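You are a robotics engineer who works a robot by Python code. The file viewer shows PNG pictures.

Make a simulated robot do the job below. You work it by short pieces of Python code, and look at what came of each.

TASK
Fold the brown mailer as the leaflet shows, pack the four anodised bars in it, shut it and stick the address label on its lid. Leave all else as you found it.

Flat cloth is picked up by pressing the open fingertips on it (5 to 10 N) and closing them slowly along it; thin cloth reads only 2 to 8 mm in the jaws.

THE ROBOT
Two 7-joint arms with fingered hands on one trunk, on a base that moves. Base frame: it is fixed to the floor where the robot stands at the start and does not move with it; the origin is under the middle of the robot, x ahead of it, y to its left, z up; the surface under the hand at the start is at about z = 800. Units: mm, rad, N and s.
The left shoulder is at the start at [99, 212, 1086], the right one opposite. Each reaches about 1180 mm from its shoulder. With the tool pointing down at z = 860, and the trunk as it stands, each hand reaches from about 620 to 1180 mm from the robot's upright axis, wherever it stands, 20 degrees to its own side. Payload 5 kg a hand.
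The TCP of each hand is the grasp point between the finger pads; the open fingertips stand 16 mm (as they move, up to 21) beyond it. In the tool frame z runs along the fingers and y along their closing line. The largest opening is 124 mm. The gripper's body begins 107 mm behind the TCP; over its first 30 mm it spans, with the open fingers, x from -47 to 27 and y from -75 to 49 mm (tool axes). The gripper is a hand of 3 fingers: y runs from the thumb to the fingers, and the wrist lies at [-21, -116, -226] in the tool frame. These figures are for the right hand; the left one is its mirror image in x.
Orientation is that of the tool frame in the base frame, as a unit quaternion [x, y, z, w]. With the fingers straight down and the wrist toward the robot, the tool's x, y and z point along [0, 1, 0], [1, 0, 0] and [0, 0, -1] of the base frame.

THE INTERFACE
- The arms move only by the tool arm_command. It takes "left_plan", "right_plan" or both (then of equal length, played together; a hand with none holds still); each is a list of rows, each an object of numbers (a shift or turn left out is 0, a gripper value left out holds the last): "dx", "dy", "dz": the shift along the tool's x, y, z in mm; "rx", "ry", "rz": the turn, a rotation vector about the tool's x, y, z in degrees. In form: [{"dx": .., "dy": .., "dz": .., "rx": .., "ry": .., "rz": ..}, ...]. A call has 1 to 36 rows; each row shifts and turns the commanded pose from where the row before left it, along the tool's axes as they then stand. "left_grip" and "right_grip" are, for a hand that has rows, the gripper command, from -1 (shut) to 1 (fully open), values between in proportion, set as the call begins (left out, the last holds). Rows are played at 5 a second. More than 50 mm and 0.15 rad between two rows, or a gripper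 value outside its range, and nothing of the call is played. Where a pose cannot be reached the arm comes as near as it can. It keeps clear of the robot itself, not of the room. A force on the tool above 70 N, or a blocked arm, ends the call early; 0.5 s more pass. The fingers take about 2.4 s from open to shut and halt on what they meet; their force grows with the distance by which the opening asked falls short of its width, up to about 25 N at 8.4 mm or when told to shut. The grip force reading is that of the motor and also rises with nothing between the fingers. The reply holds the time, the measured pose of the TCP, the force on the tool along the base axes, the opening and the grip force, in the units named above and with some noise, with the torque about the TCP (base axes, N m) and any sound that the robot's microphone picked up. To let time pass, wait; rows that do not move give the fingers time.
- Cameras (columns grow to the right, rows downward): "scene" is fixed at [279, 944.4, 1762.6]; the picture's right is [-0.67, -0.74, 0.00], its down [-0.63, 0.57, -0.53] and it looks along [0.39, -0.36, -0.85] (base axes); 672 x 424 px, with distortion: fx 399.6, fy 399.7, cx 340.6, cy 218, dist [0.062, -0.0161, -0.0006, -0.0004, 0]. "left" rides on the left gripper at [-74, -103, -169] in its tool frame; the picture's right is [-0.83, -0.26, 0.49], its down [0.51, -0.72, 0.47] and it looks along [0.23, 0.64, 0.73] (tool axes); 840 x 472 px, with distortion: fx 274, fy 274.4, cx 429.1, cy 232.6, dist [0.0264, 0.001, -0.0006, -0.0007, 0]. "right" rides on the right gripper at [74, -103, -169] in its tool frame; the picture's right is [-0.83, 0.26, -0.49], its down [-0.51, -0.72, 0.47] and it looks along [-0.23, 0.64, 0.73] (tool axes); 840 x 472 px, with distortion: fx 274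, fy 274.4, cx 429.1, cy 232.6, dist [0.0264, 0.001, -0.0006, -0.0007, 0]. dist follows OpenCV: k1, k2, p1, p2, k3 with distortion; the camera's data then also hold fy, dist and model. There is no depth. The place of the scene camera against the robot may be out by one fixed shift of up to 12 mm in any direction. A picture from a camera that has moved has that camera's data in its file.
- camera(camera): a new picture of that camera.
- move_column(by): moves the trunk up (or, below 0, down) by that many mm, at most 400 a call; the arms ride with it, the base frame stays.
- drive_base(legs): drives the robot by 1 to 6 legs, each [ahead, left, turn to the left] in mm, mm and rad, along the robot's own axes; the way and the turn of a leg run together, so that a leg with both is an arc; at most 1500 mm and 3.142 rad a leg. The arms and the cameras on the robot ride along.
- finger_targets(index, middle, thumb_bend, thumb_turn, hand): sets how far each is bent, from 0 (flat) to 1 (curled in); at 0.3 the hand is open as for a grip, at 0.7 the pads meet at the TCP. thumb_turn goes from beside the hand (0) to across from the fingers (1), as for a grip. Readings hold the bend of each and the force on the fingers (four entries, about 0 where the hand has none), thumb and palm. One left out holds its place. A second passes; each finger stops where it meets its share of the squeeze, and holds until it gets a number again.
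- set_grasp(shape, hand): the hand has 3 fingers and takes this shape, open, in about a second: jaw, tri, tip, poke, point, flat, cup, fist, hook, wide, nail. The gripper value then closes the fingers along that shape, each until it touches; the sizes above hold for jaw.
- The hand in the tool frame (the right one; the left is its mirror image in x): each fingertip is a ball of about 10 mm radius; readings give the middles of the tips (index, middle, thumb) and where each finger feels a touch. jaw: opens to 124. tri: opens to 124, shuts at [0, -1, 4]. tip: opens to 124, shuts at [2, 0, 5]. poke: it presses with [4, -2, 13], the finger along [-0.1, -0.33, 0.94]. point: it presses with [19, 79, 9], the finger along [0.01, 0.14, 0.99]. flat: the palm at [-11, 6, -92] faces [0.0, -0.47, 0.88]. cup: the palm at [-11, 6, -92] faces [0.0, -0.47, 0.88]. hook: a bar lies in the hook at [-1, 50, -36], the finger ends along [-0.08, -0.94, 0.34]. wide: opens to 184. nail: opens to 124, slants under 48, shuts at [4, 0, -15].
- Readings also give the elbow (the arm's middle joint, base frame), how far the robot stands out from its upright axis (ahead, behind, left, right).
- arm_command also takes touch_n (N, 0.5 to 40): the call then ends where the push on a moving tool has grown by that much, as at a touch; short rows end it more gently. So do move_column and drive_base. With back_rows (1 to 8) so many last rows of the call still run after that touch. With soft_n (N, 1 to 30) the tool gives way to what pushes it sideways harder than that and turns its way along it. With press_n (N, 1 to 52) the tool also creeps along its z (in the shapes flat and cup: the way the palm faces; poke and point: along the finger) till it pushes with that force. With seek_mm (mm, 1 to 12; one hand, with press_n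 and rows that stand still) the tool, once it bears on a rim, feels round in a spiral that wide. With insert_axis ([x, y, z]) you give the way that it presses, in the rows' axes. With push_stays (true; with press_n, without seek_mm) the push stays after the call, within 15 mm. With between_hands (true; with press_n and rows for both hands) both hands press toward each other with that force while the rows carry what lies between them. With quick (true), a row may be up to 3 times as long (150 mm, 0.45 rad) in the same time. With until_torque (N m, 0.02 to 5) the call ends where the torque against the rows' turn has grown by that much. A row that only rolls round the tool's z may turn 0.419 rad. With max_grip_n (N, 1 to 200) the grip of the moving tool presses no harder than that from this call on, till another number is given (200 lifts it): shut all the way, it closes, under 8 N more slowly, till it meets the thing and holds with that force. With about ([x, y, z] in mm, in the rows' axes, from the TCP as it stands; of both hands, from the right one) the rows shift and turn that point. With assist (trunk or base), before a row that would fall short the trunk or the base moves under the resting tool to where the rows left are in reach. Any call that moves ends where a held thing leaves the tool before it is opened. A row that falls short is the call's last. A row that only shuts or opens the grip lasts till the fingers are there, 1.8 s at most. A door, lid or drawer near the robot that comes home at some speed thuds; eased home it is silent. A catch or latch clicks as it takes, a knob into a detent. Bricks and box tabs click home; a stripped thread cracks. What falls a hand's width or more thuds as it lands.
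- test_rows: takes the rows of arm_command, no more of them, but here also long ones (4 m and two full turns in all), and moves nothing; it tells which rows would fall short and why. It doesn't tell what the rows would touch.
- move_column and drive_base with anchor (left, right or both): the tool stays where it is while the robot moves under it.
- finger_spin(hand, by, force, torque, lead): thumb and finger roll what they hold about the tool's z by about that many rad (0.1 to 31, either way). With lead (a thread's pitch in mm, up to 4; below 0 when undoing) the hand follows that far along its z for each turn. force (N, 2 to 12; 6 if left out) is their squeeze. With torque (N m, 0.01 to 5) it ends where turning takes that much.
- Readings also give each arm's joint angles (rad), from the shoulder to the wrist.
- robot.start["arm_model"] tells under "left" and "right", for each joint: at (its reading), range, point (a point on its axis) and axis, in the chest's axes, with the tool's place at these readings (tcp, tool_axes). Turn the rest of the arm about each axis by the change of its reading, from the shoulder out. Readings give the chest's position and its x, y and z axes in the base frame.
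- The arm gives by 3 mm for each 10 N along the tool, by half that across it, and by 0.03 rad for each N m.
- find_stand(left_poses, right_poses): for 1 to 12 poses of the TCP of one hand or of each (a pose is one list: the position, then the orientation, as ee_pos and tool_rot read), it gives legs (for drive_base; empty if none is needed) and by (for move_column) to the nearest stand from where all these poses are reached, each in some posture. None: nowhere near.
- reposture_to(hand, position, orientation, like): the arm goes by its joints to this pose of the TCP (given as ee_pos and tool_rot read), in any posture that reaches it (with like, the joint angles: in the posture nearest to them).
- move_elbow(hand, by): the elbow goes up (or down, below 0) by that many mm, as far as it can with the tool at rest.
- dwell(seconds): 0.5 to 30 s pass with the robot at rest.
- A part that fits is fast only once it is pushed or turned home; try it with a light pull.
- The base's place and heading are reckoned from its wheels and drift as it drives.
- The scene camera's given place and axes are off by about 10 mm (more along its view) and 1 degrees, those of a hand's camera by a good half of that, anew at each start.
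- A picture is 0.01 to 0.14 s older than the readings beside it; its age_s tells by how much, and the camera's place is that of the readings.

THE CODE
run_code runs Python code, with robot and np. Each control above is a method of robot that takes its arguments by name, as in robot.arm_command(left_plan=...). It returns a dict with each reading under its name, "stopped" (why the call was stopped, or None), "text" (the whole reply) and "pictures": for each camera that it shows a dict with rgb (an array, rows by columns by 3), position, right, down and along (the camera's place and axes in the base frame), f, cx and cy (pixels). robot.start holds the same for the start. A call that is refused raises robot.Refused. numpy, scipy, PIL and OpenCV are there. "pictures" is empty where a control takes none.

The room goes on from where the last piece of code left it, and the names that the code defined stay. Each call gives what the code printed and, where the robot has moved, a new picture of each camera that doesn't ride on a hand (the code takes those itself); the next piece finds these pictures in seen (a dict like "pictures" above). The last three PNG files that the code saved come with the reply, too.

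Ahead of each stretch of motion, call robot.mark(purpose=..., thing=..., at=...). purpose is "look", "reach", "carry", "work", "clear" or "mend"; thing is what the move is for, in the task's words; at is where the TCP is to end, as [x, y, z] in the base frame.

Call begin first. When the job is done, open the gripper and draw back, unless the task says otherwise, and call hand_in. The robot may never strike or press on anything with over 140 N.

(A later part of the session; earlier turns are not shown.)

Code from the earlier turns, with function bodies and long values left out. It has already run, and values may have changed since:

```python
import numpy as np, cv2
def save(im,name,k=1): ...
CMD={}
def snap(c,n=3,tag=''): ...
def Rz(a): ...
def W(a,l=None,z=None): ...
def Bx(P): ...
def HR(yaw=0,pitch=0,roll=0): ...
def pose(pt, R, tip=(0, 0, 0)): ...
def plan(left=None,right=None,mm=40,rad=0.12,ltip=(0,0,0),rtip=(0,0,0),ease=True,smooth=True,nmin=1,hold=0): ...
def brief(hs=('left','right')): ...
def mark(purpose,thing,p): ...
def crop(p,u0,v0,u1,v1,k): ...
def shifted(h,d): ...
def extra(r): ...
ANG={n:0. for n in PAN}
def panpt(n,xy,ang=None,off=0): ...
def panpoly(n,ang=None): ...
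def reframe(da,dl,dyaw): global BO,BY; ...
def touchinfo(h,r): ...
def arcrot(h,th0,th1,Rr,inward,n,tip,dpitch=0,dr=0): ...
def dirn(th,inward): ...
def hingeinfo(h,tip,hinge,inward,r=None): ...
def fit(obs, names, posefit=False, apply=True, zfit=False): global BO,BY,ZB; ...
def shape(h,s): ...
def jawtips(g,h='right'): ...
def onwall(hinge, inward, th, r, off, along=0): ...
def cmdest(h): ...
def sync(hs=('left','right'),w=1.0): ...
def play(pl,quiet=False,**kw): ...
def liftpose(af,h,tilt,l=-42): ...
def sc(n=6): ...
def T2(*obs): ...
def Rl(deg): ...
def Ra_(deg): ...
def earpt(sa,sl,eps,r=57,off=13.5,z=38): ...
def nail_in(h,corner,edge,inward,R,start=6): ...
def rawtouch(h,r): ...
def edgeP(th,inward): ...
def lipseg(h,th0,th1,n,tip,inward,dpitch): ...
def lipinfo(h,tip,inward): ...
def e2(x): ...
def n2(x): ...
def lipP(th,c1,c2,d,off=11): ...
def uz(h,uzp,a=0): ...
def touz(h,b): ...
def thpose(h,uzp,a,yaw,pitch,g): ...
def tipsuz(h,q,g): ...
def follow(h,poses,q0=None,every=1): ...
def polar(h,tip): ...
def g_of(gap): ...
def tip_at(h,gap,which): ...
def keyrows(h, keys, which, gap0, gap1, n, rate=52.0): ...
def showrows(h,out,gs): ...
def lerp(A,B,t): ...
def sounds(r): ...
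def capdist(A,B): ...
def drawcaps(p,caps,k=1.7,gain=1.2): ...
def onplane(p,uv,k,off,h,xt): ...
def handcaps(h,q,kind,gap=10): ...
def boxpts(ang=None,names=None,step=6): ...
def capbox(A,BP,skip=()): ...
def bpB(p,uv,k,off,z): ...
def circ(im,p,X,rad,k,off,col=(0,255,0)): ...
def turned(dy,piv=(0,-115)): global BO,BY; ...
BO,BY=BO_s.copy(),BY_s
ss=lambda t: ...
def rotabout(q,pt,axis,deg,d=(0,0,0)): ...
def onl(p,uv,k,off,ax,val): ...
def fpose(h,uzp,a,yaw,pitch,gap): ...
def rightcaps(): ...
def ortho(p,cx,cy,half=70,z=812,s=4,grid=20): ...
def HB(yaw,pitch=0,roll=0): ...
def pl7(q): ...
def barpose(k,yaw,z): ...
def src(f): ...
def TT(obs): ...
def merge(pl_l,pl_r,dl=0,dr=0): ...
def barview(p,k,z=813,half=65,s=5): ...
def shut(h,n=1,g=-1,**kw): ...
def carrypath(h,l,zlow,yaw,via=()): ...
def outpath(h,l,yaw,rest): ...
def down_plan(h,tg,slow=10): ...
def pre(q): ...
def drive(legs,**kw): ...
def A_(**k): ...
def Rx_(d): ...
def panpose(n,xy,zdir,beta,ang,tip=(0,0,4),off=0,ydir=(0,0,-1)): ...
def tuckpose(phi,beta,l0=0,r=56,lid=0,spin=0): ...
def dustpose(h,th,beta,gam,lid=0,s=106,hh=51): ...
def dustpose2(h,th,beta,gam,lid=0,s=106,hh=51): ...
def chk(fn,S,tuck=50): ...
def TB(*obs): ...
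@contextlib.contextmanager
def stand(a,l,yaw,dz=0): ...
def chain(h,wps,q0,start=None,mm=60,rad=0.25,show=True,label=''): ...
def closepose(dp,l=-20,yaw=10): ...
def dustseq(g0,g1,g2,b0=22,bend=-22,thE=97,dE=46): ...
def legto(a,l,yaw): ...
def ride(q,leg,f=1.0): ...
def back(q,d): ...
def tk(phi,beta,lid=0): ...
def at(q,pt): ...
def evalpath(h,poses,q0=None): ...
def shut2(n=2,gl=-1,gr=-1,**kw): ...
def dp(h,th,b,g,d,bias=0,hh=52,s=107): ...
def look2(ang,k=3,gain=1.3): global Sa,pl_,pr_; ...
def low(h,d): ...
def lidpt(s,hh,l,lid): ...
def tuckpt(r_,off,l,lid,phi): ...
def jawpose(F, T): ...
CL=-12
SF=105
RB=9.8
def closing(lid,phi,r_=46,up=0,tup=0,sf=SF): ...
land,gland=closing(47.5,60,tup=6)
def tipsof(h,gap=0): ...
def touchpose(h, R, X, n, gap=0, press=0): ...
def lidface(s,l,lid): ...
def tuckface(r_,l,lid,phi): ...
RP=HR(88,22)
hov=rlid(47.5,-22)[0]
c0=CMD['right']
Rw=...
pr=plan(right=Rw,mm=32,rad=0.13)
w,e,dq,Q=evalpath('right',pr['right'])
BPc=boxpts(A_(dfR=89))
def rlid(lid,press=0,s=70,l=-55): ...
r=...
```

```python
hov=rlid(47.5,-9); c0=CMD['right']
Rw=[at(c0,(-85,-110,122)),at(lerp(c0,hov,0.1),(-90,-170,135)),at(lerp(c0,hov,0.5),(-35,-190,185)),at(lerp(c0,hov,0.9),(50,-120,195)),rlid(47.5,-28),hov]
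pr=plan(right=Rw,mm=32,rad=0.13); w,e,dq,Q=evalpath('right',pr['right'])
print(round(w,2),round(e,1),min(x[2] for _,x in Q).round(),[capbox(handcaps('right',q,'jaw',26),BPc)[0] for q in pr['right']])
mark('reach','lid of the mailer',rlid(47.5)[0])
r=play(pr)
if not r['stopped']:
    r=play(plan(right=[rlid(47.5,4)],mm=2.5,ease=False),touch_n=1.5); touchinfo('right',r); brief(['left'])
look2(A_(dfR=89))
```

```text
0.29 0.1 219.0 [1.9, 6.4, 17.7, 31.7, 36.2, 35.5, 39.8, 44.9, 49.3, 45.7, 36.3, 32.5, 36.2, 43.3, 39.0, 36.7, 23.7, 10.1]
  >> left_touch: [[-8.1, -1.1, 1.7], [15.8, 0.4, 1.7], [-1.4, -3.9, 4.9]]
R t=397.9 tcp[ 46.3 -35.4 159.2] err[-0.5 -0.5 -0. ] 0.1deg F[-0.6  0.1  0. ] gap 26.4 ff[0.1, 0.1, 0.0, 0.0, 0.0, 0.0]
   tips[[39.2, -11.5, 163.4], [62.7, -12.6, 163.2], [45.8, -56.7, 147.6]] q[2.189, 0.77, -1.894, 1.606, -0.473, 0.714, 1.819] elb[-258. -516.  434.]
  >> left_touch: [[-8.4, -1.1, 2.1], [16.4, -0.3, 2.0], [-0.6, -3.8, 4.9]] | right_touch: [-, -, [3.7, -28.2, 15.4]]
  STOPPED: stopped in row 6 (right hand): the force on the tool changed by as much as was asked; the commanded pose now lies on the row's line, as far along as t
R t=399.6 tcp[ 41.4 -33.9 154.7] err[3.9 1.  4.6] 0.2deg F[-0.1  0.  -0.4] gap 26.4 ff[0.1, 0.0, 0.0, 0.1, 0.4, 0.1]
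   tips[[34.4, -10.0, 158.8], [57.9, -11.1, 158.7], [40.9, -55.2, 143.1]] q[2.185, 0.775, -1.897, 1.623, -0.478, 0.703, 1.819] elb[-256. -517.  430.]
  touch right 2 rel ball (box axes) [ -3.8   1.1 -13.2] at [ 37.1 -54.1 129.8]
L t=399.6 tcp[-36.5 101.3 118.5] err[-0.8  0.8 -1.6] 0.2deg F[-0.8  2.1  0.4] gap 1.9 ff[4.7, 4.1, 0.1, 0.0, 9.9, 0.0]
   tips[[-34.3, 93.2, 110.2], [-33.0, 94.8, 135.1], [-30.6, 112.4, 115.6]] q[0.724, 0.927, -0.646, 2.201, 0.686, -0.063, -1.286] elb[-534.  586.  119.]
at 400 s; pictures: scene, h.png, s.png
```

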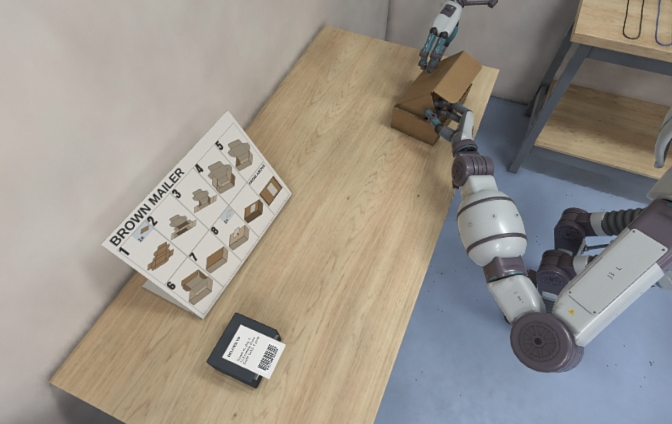

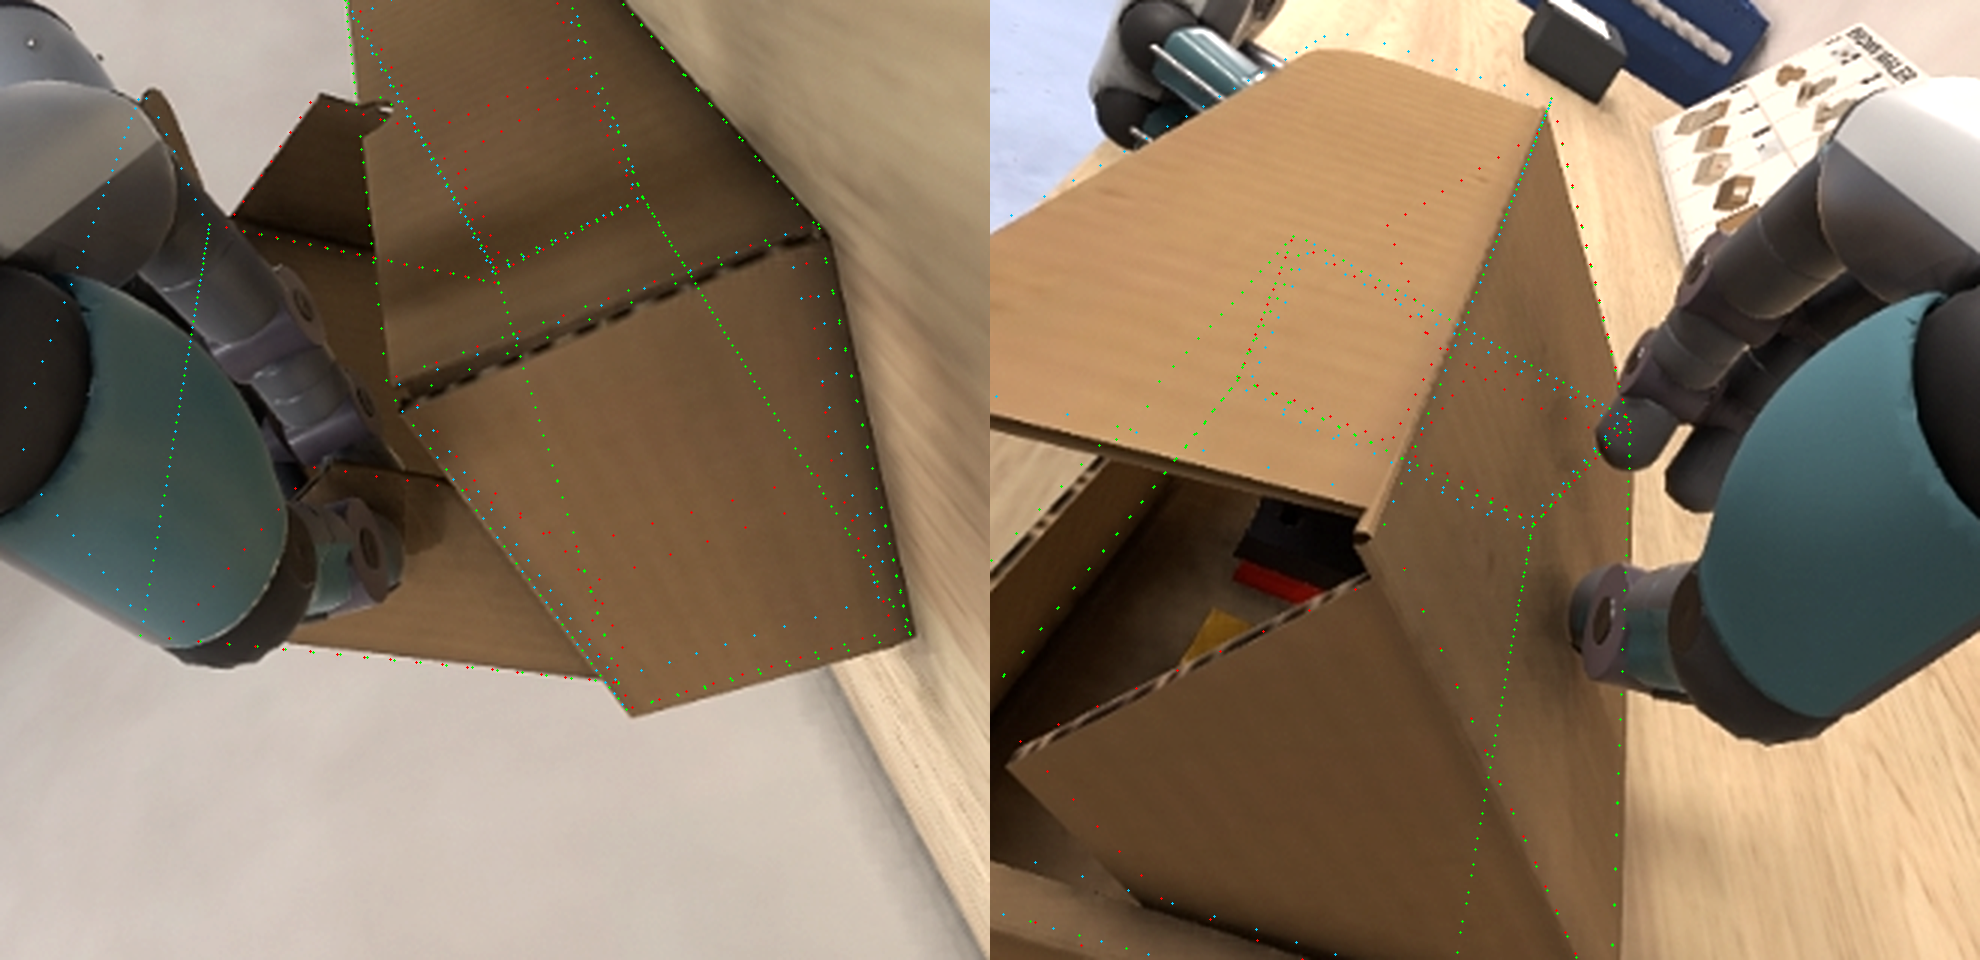

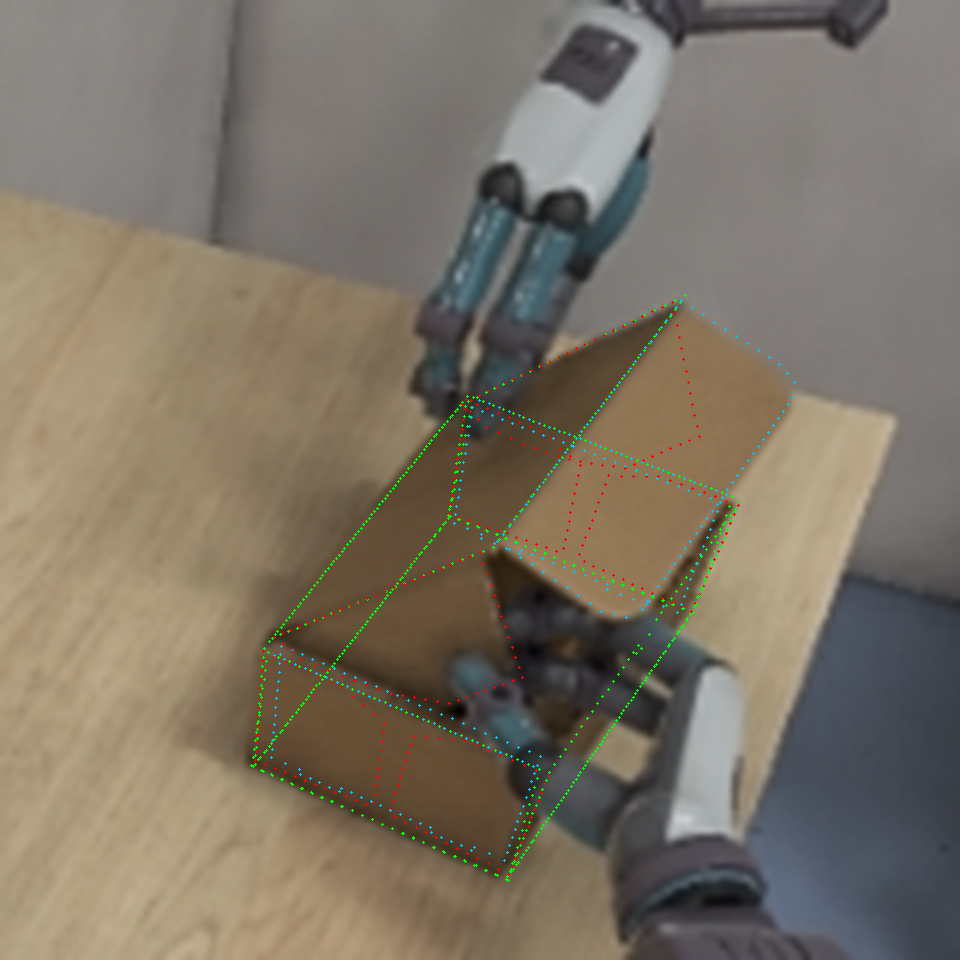

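```python
ANG.update(lid=48.5,dfR=89,tuck=61)
LP=dustpose2('left',97,-14,42,0)[1]; print((Rz(-BY)@LP).round(2))
def ltuck(lid,phi,r_=48,press=0,l=40): return touchpose('left',LP,*tuckface(r_,l,lid,phi),26,press)
def rlid(lid,press=0,s=66,l=-54): return touchpose('right',RP,*lidface(s,l,lid),26,press-3)[0]
print('now',Bx(CMD['right'][0]).round(1),Bx(rlid(48.5)[0]).round(1))
CS=[(48.5,61,52),(50,80,52),(54,95,51),(60,101,50),(66,101,48),(72,100,43)]
for d,ph,r_ in CS:
    q,i=ltuck(d,ph,r_); ang=A_(lid=d,tuck=ph,dfL=89); A=handcaps('left',q,'jaw',26); B=handcaps('right',rlid(d),'jaw',26)
    print(d,ph,Bx(q[0]).round(),i,'tip',tuckpt(74,0,0,d,ph).round(1),'walls',capbox(A,boxpts(ang,['front','sideL','brL'])),'tuck',capbox(A,boxpts(ang,['tuck','lid']),skip=(13,)),'hands',capdist(A,B)[0])
hovL=ltuck(48.5,61,52,-10)[0]; c0=CMD['left']
Lw=[at(c0,(-85,108,120)),at(lerp(c0,hovL,0.15),(-118,125,132)),at(lerp(c0,hovL,0.6),(-128,95,185)),at(lerp(c0,hovL,0.95),(-105,45,215)),hovL]
pll=plan(left=Lw,mm=28,rad=0.12); w,e,dq,Q=evalpath('left',pll['left']+[ltuck(*c)[0] for c in CS]); BPc=boxpts(A_(dfL=89))
for q,(qq,el) in zip(pll['left']+[ltuck(*c)[0] for c in CS],Q): print(Bx(q[0]).round(),capbox(handcaps('left',q,'jaw',26),BPc),qq.round(2),el.round())
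```

```text
[[ 0.7  -0.05  0.71]
 [ 0.08 -0.98 -0.15]
 [ 0.71  0.16 -0.69]]
now [ 41.5 -33.9 154.8] [ 44.3 -33.9 151.5]
48.5 61 [-84.  18. 191.] 2 tip [-97.2   0.  166.8] walls (91.1, (13, 'front')) tuck (4.9, (8, 'tuck')) hands 84.8
50 80 [-82.  18. 171.] 2 tip [-88.    0.  140.5] walls (70.6, (13, 'front')) tuck (8.4, (8, 'tuck')) hands 82.6
54 95 [-79.  18. 149.] 2 tip [-77.2   0.  115.7] walls (48.8, (13, 'front')) tuck (4.2, (11, 'tuck')) hands 76.6
60 101 [-89.  62. 111.] 1 tip [-72.8   0.   95.8] walls (11.0, (13, 'front')) tuck (2.0, (11, 'tuck')) hands 95.9
66 101 [-91.  62.  96.] 1 tip [-73.3   0.   79.7] walls (-2.1, (13, 'front')) tuck (1.2, (11, 'tuck')) hands 96.6
72 100 [-93.  62.  85.] 1 tip [-73.4   0.   63.8] walls (-5.1, (13, 'front')) tuck (1.1, (11, 'tuck')) hands 96.2
[-47. 101. 120.] (2.3, (13, 'dfL')) [ 0.69  0.93 -0.62  2.22  0.68 -0.06 -1.29] [-545.  587.  115.]
[-68. 104. 120.] (6.3, (13, 'dfL')) [ 0.62  0.94 -0.58  2.26  0.66 -0.07 -1.29] [-564.  590.  114.]
[-92. 111. 121.] (15.6, (11, 'tuck')) [ 0.54  0.95 -0.52  2.32  0.66 -0.08 -1.29] [-589.  597.  118.]
[-114.  122.  128.] (17.0, (11, 'tuck')) [ 0.46  0.99 -0.44  2.38  0.68 -0.14 -1.24] [-609.  608.  132.]
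[-120.  122.  142.] (11.6, (11, 'tuck')) [ 0.48  0.99 -0.38  2.44  0.72 -0.29 -1.15] [-602.  610.  134.]
[-123.  112.  162.] (11.9, (11, 'tuck')) [ 0.56  0.96 -0.37  2.49  0.76 -0.48 -1.05] [-580.  602.  126.]
[-127.   98.  181.] (23.3, (8, 'tuck')) [ 0.68  0.92 -0.39  2.51  0.81 -0.67 -0.95] [-544.  590.  119.]
[-126.   82.  197.] (24.6, (13, 'tuck')) [ 0.82  0.86 -0.42  2.51  0.87 -0.85 -0.85] [-498.  571.  111.]
[-116.   63.  210.] (28.0, (13, 'tuck')) [ 0.95  0.79 -0.47  2.5   0.89 -1.02 -0.75] [-448.  544.  106.]
[-103.   41.  215.] (28.4, (13, 'tuck')) [ 1.06  0.71 -0.52  2.45  0.92 -1.13 -0.69] [-406.  516.  104.]
[-92.  26. 207.] (18.4, (13, 'tuck')) [ 1.08  0.67 -0.56  2.41  0.89 -1.15 -0.68] [-393.  498.   97.]
[-86.  18. 201.] (10.3, (13, 'tuck')) [ 1.09  0.65 -0.58  2.39  0.88 -1.15 -0.68] [-387.  490.   94.]
[-84.  18. 191.] (0.4, (13, 'tuck')) [ 1.07  0.65 -0.58  2.38  0.87 -1.13 -0.7 ] [-393.  490.   90.]
[-82.  18. 171.] (-10.2, (13, 'tuck')) [ 1.03  0.65 -0.59  2.37  0.85 -1.1  -0.72] [-406.  492.   83.]
[-79.  18. 149.] (-9.2, (10, 'tuck')) [ 1.    0.66 -0.6   2.35  0.83 -1.05 -0.75] [-418.  494.   76.]
[-89.  62. 111.] (1.7, (10, 'tuck')) [ 0.88  0.78 -0.56  2.35  0.89 -0.92 -0.83] [-472.  539.   89.]
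[-91.  62.  96.] (-2.1, (13, 'front')) [ 0.85  0.78 -0.56  2.34  0.87 -0.89 -0.84] [-481.  540.   85.]
[-93.  62.  85.] (-5.1, (13, 'front')) [ 0.83  0.78 -0.57  2.33  0.86 -0.87 -0.85] [-487.  540.   82.]
at 400 s; pictures: none, as the robot has not moved
```

```python
LP=dustpose2('left',97,-34,40,0)[1]; print((Rz(-BY)@LP).round(2))
for d,ph,r_ in CS:
    q,i=ltuck(d,ph,r_); ang=A_(lid=d,tuck=ph,dfL=89); A=handcaps('left',q,'jaw',26); B=handcaps('right',rlid(d),'jaw',26)
    print(d,ph,Bx(q[0]).round(),i,'walls',capbox(A,boxpts(ang,['front','sideL','brL'])),'tuck',capbox(A,boxpts(ang,['tuck','lid']),skip=(13,)),'hands',capdist(A,B)[0])
hovL=ltuck(48.5,61,52,-10)[0]; c0=CMD['left']
Lw=[at(c0,(-85,108,120)),at(lerp(c0,hovL,0.15),(-120,128,130)),at(lerp(c0,hovL,0.6),(-134,100,185)),at(lerp(c0,hovL,0.95),(-112,48,215)),hovL]
pll=plan(left=Lw,mm=28,rad=0.12); w,e,dq,Q=evalpath('left',pll['left']+[ltuck(*c)[0] for c in CS]); BPc=boxpts(A_(dfL=89))
for q,(qq,el) in zip(pll['left']+[ltuck(*c)[0] for c in CS],Q): print(Bx(q[0]).round(),capbox(handcaps('left',q,'jaw',26),BPc),qq.round(2),el.round())
```

```text
[[ 0.68 -0.3   0.67]
 [ 0.08 -0.88 -0.48]
 [ 0.73  0.38 -0.57]]
48.5 61 [-89.  22. 195.] 2 walls (90.1, (13, 'front')) tuck (16.3, (8, 'tuck')) hands 97.2
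50 80 [-88.  22. 174.] 2 walls (69.7, (13, 'front')) tuck (21.9, (8, 'tuck')) hands 94.5
54 95 [-84.  22. 153.] 2 walls (48.3, (13, 'front')) tuck (19.5, (11, 'tuck')) hands 87.4
60 101 [-85.  22. 134.] 2 walls (29.3, (13, 'front')) tuck (14.3, (11, 'tuck')) hands 83.7
66 101 [-87.  22. 119.] 2 walls (14.5, (13, 'front')) tuck (10.9, (11, 'tuck')) hands 81.9
72 100 [-88.  22. 107.] 2 walls (3.0, (13, 'front')) tuck (8.9, (11, 'tuck')) hands 79.8
[-47. 101. 120.] (2.2, (13, 'dfL')) [ 0.69  0.93 -0.62  2.22  0.68 -0.06 -1.29] [-545.  587.  115.]
[-68. 104. 120.] (6.2, (13, 'dfL')) [ 0.62  0.94 -0.58  2.26  0.66 -0.07 -1.29] [-564.  590.  114.]
[-92. 111. 120.] (15.8, (11, 'tuck')) [ 0.55  0.97 -0.53  2.31  0.66 -0.06 -1.29] [-586.  600.  123.]
[-114.  124.  126.] (19.4, (11, 'tuck')) [ 0.5   1.05 -0.5   2.36  0.71 -0.05 -1.25] [-598.  622.  154.]
[-123.  126.  139.] (18.9, (11, 'tuck')) [ 0.56  1.14 -0.53  2.39  0.8  -0.07 -1.17] [-584.  644.  194.]
[-128.  117.  160.] (19.9, (11, 'tuck')) [ 0.7   1.2  -0.61  2.42  0.93 -0.12 -1.12] [-561.  655.  224.]
[-133.  104.  181.] (27.7, (13, 'tuck')) [ 0.86  1.22 -0.68  2.44  1.11 -0.19 -1.12] [-538.  659.  244.]
[-132.   87.  197.] (24.8, (13, 'tuck')) [ 0.98  1.19 -0.71  2.44  1.29 -0.29 -1.15] [-513.  653.  243.]
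[-123.   67.  210.] (25.3, (13, 'tuck')) [ 1.07  1.12 -0.73  2.4   1.39 -0.4  -1.12] [-482.  637.  228.]
[-110.   45.  215.] (24.9, (13, 'tuck')) [ 1.15  1.04 -0.75  2.35  1.45 -0.49 -1.09] [-450.  617.  212.]
[-99.  30. 209.] (16.7, (13, 'tuck')) [ 1.17  0.99 -0.77  2.32  1.43 -0.52 -1.08] [-432.  602.  198.]
[-92.  22. 204.] (9.3, (13, 'tuck')) [ 1.18  0.96 -0.79  2.29  1.43 -0.53 -1.08] [-423.  593.  191.]
[-89.  22. 195.] (-0.6, (13, 'tuck')) [ 1.17  0.95 -0.79  2.28  1.43 -0.52 -1.1 ] [-425.  592.  188.]
[-88.  22. 174.] (-11.5, (13, 'tuck')) [ 1.14  0.95 -0.81  2.26  1.44 -0.5  -1.15] [-430.  591.  181.]
[-84.  22. 153.] (-8.3, (11, 'tuck')) [ 1.12  0.95 -0.82  2.24  1.46 -0.48 -1.21] [-435.  589.  174.]
[-85.  22. 134.] (-10.1, (10, 'tuck')) [ 1.09  0.94 -0.84  2.22  1.47 -0.46 -1.26] [-441.  588.  168.]
[-87.  22. 119.] (-1.8, (10, 'tuck')) [ 1.07  0.94 -0.85  2.22  1.48 -0.44 -1.3 ] [-446.  588.  163.]
[-88.  22. 107.] (3.0, (13, 'front')) [ 1.05  0.94 -0.85  2.21  1.49 -0.43 -1.33] [-450.  588.  160.]
at 400 s; pictures: none, as the robot has not moved
```

```python
mark('clear','left dust flap of the mailer',W(-120,128,130))
r=play({'left':[shifted('left',(0,2,0)),shifted('left',(0,4,0)),shifted('left',(0,5,0)),shifted('left',(0,5,0))]},left_grip=g_of(26)); touchinfo('left',r); brief(['right']); touchinfo('right',r)
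ANG['dfL']=89
look2(ANG)
```

```text
>> right_touch: [-, -, [3.8, -28.0, 16.2]]
L t=400.8 tcp[-34.9 105.2 118. ] err[ 0.8 -0.3 -2.1] 0.3deg F[-0.4 -0.7  0.2] gap 24.1 ff[0.0, 0.0, 0.0, 0.1, 0.1, 0.0]
   tips[[-34.5, 83.0, 111.5], [-33.7, 85.4, 136.4], [-26.8, 128.7, 115.4]] q[0.73, 0.942, -0.651, 2.197, 0.691, -0.049, -1.279] elb[-535.  589.  121.]
  no touch left
R t=400.8 tcp[ 41.8 -34.1 154.9] err[ 0.4 -0.2  0.1] 0.0deg F[-0.2 -0.3  1.6] gap 26.4 ff[0.0, 0.0, 0.0, 0.1, 1.4, 0.0]
   tips[[34.8, -10.2, 159.0], [58.2, -11.3, 158.9], [41.3, -55.4, 143.3]] q[2.185, 0.775, -1.897, 1.623, -0.478, 0.703, 1.819] elb[-256. -517.  430.]
  touch right 2 rel ball (box axes) [ -3.9   1.5 -13.9] at [ 37.4 -53.8 129.4]
at 401 s; pictures: scene, h.png, s.png
```

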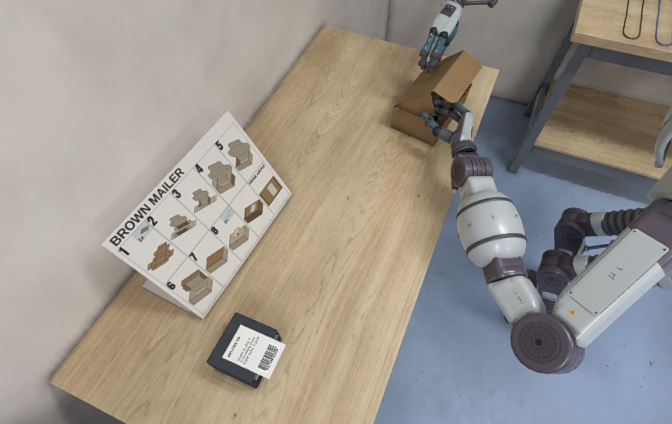

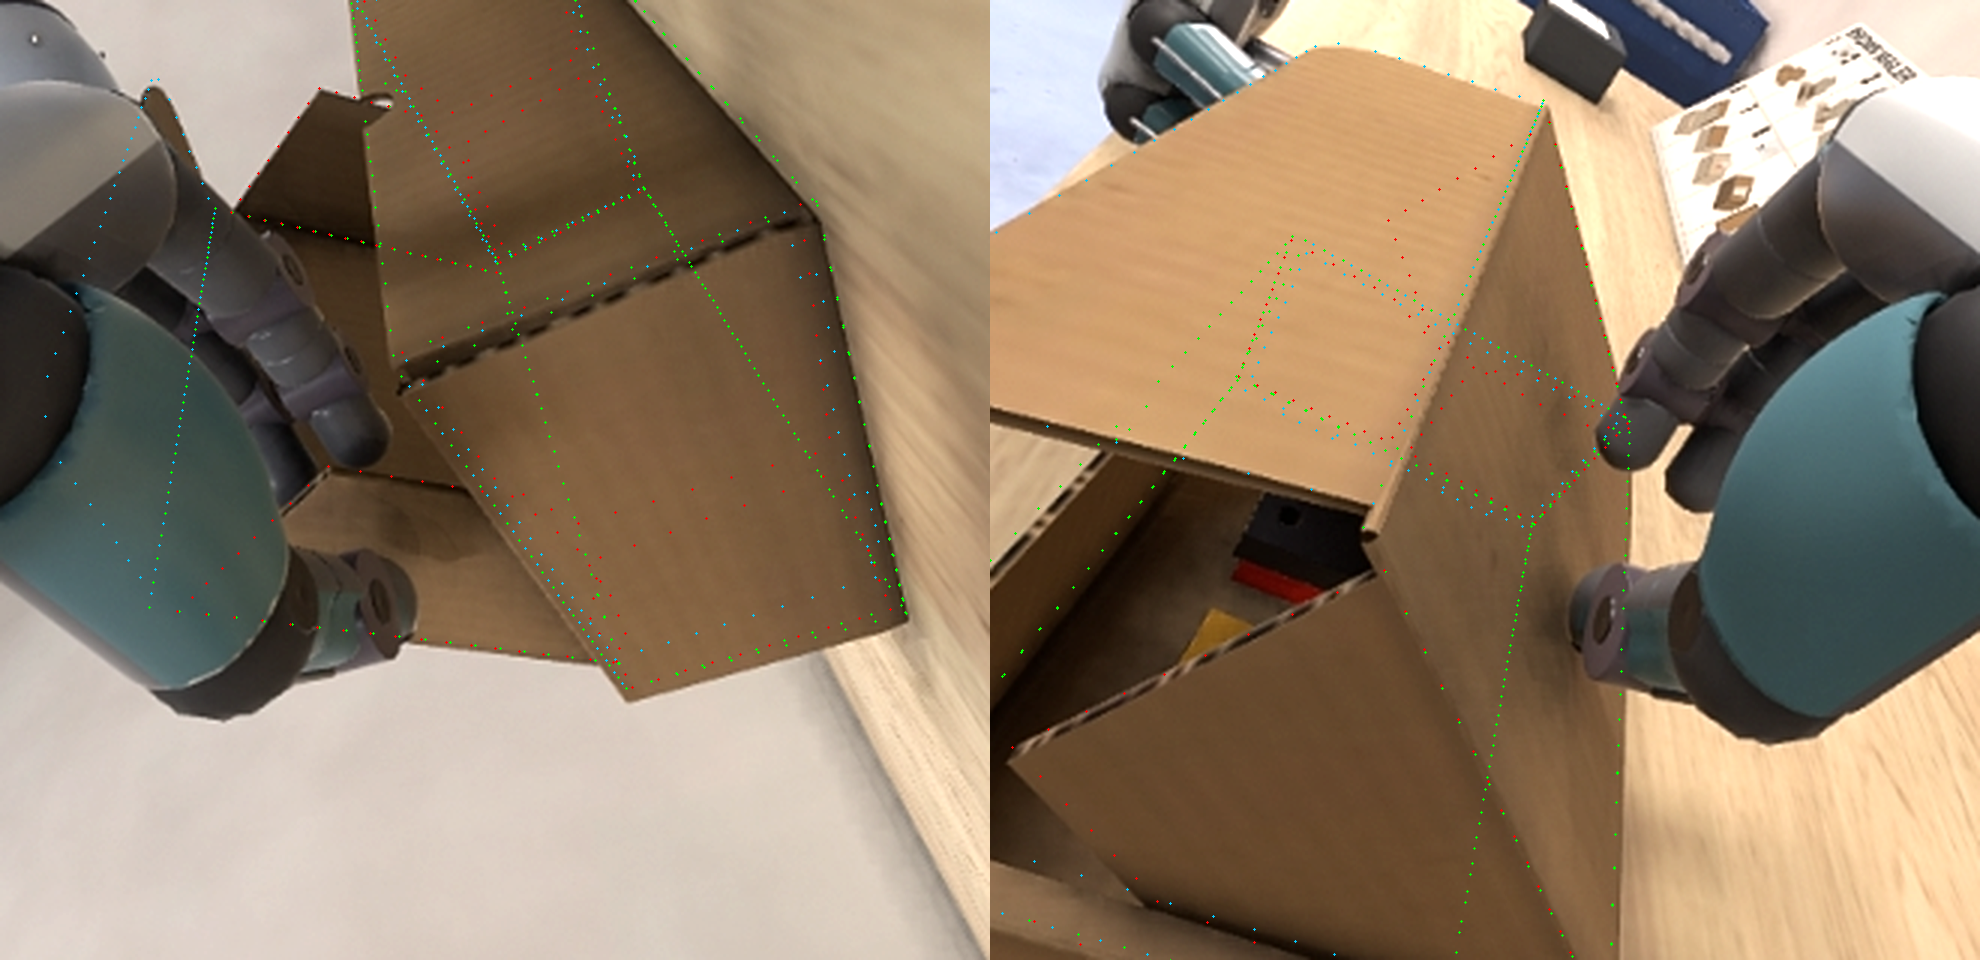

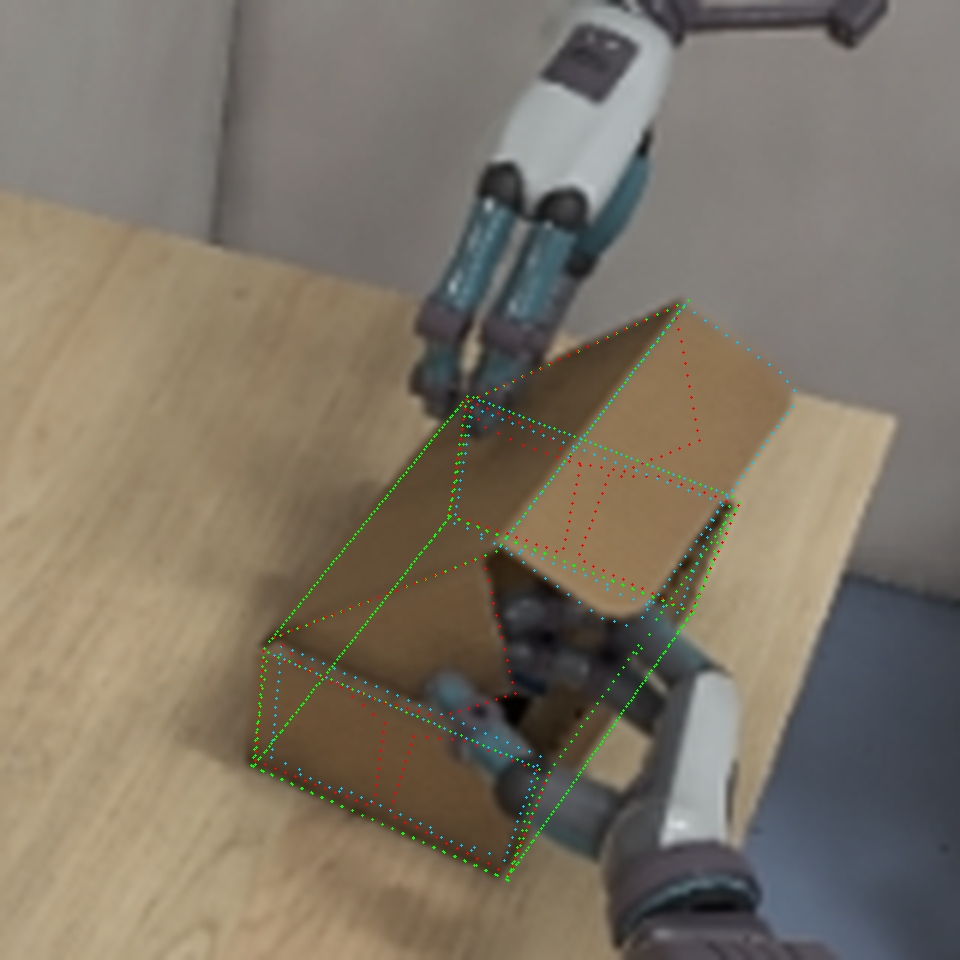

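```python
c0=CMD['left']
Lw=[at(c0,(-85,110,120)),at(lerp(c0,hovL,0.15),(-120,128,130)),at(lerp(c0,hovL,0.6),(-134,100,185)),at(lerp(c0,hovL,0.95),(-112,48,217)),hovL]
mark('reach','tuck flap of the mailer',hovL[0])
r=play(plan(left=Lw,mm=28,rad=0.12))
r0=CMD['right']; rl0=rlid(48)
def rcl(d,s=66): q=rlid(d,s=s); return (q[0]+(r0[0]-rlid(48)[0])*np.interp(d,[48,93],[1,0.5]),q[1])
def steps(keys,n):
    K=np.array(keys,float); t=np.linspace(0,1,n+1)[1:]; t=0.5*t+0.5*(3*t*t-2*t**3)
    return [tuple(np.interp(x,K[:,0],K[:,j]) for j in range(1,K.shape[1])) for x in t]
SS=steps([(0,48,55,53),(0.1,48,62,53),(0.4,50,80,53),(0.7,54,94,52),(1,61,101,50)],16)
P={'left':[ltuck(d,ph,r_)[0] for d,ph,r_ in SS],'right':[rcl(d) for d,ph,r_ in SS]}
if not r['stopped']:
    mark('work','tuck flap and lid of the mailer',P['left'][-1][0])
    r=play(P); touchinfo('left',r); touchinfo('right',r)
look2(A_(lid=61,tuck=101))
```

```text
>> right_touch: [-, -, [5.5, -28.4, 16.5]]
L t=403.8 tcp[-92.1  20.8 204.6] err[-0.3 -0.7  0.2] 0.3deg F[-0.9  0.   1. ] gap 26.5 ff[0.0, 0.0, 0.0, 0.0, 0.0, 0.0]
   tips[[-101.9, -2.0, 203.8], [-84.5, 1.3, 221.8], [-83.1, 40.3, 194.4]] q[1.197, 0.969, -0.803, 2.297, 1.429, -0.524, -1.072] elb[-423.  595.  196.]
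  >> left_touch: [-, -, [8.9, -25.5, 14.7]] | right_touch: [-, -, [3.4, -28.0, 17.3]]
L t=407.4 tcp[-85.4  23.2 131.2] err[-0.2  1.7  0.4] 0.3deg F[-2.5  0.4  1.8] gap 25.8 ff[0.0, 0.1, 0.1, 0.1, 3.5, 0.0]
   tips[[-95.1, 0.4, 130.4], [-77.7, 3.8, 148.4], [-74.8, 42.8, 121.1]] q[1.098, 0.955, -0.85, 2.227, 1.475, -0.447, -1.262] elb[-440.  590.  171.]
R t=407.4 tcp[ 29.8 -33.8 144. ] err[-0.4  0.1 -0.9] 0.4deg F[0.7 0.9 0. ] gap 25.9 ff[0.0, 0.1, 0.0, 0.0, 0.4, 0.0]
   tips[[22.7, -9.9, 148.3], [46.2, -11.0, 148.1], [29.1, -54.4, 131.0]] q[2.169, 0.789, -1.897, 1.649, -0.482, 0.684, 1.81] elb[-263. -520.  426.]
  touch left 2 rel ball (box axes) [13.1 -3.5 -1.2] at [-61.7  39.3 119.9]
  touch right 2 rel ball (box axes) [ -3.4   1.4 -13.6] at [ 25.8 -53.  117.3]
at 407 s; pictures: scene, h.png, s.png
```

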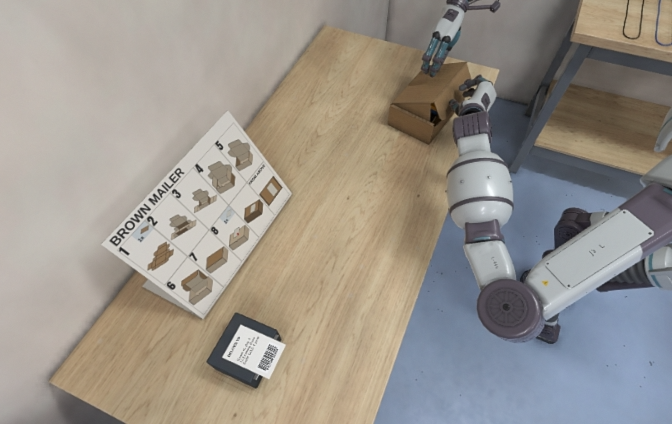

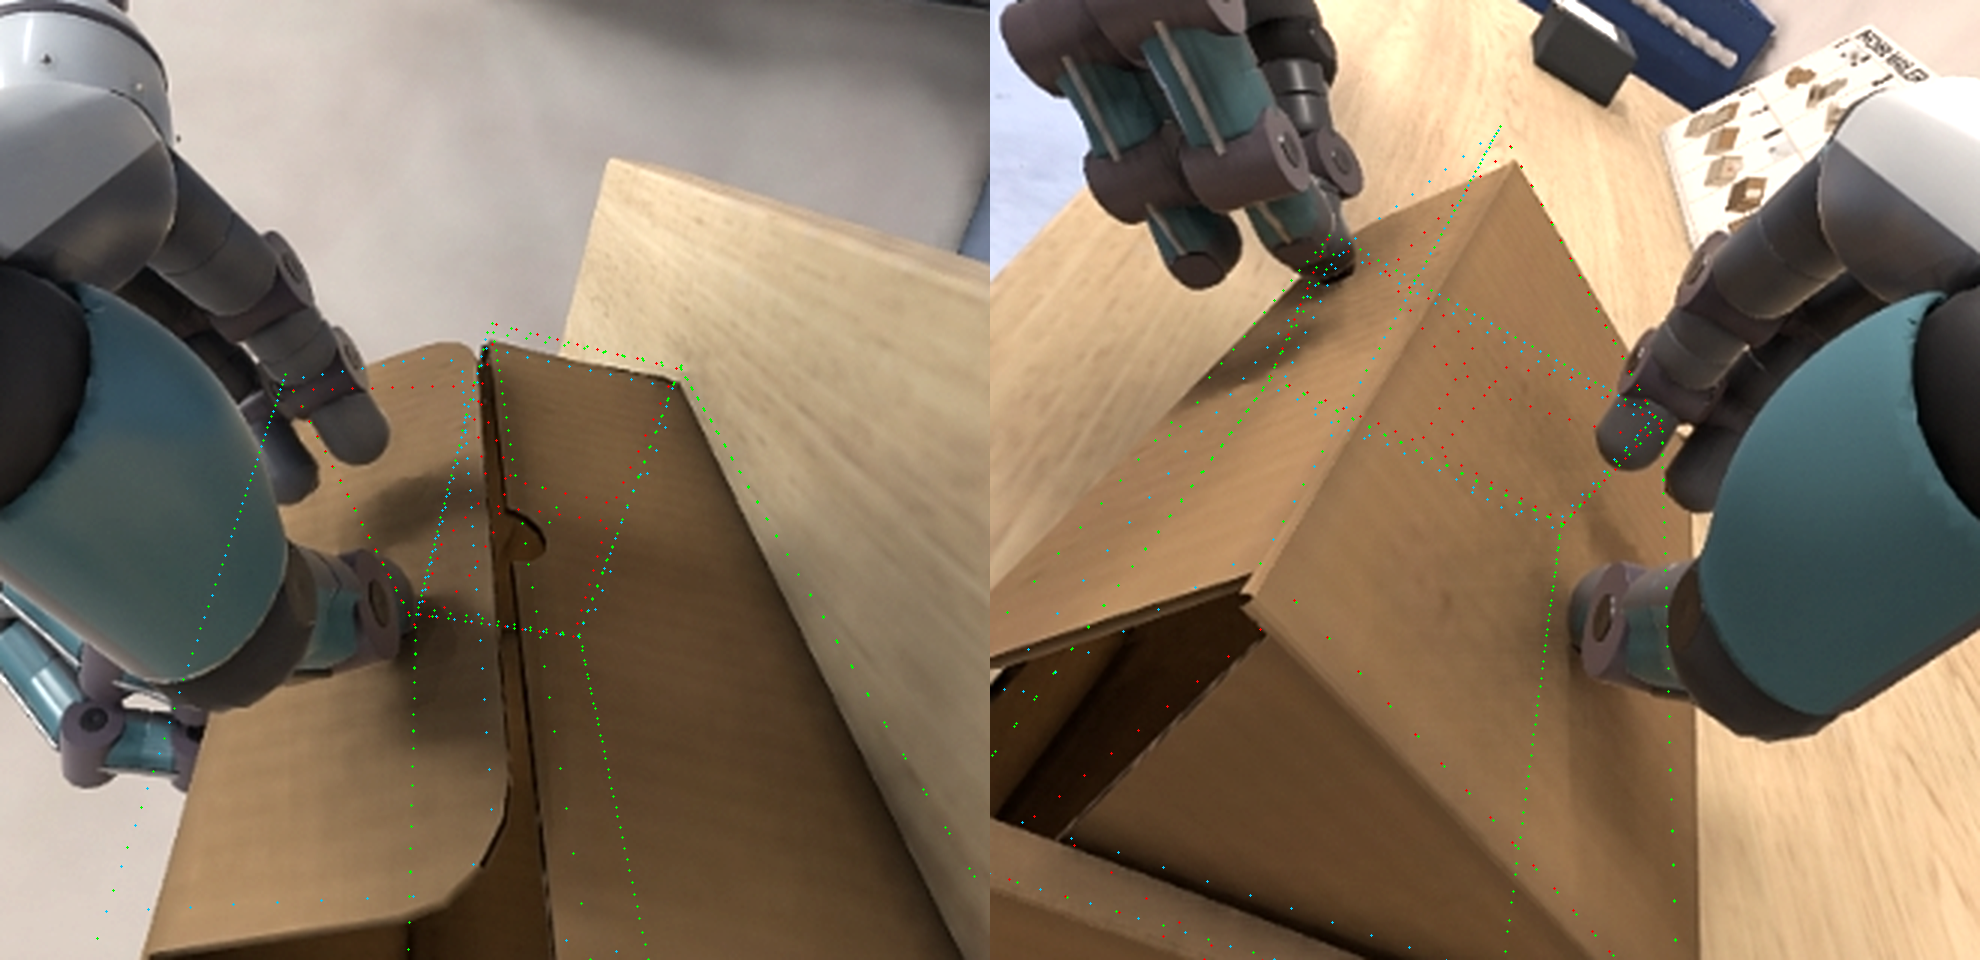

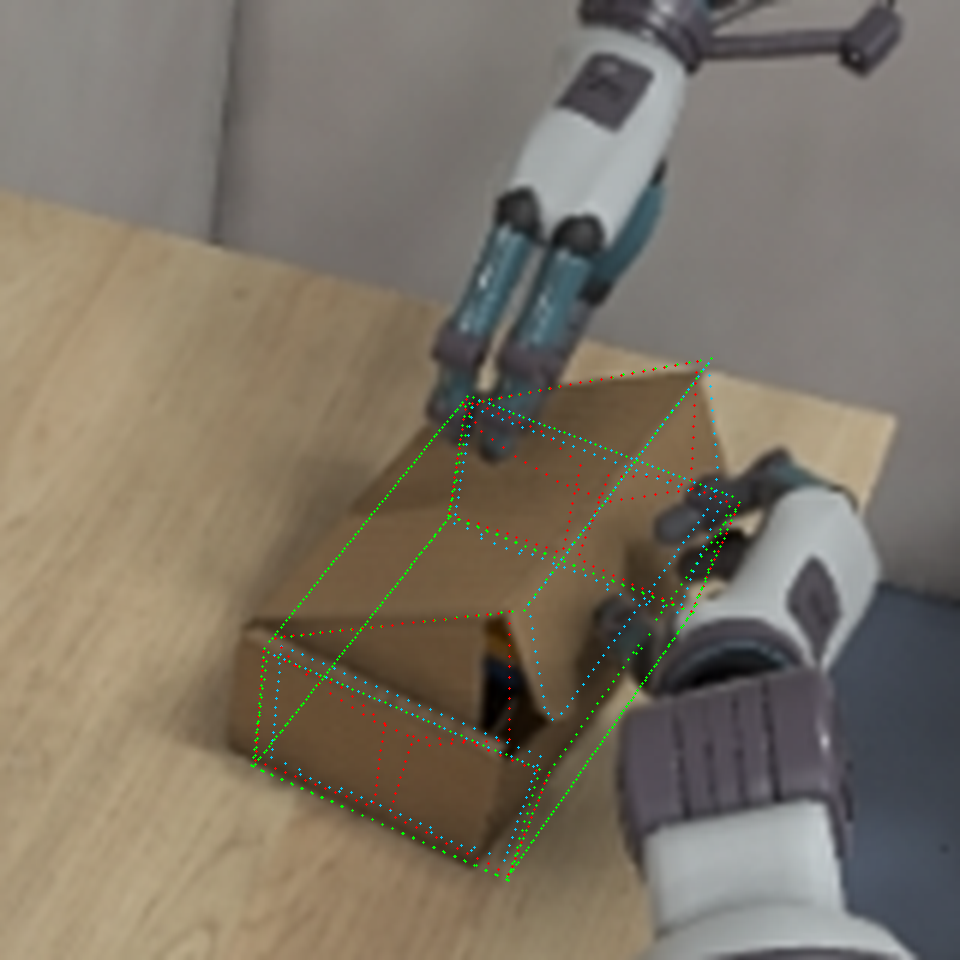

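```python
pl_=snap('left',5); pr_=snap('right',5); Sa=sc(10)
save(np.clip(crop(pl_,330,210,660,472,4)*1.5,0,255).astype(np.uint8),'l.png')
save(np.clip(crop(pr_,100,140,500,472,3.2)*1.3,0,255).astype(np.uint8),'r.png')
save(np.clip(crop(Sa,380,50,490,150,10)*1.5,0,255).astype(np.uint8),'s.png')
```

```text
at 407 s; pictures: l.png, r.png, s.png
```

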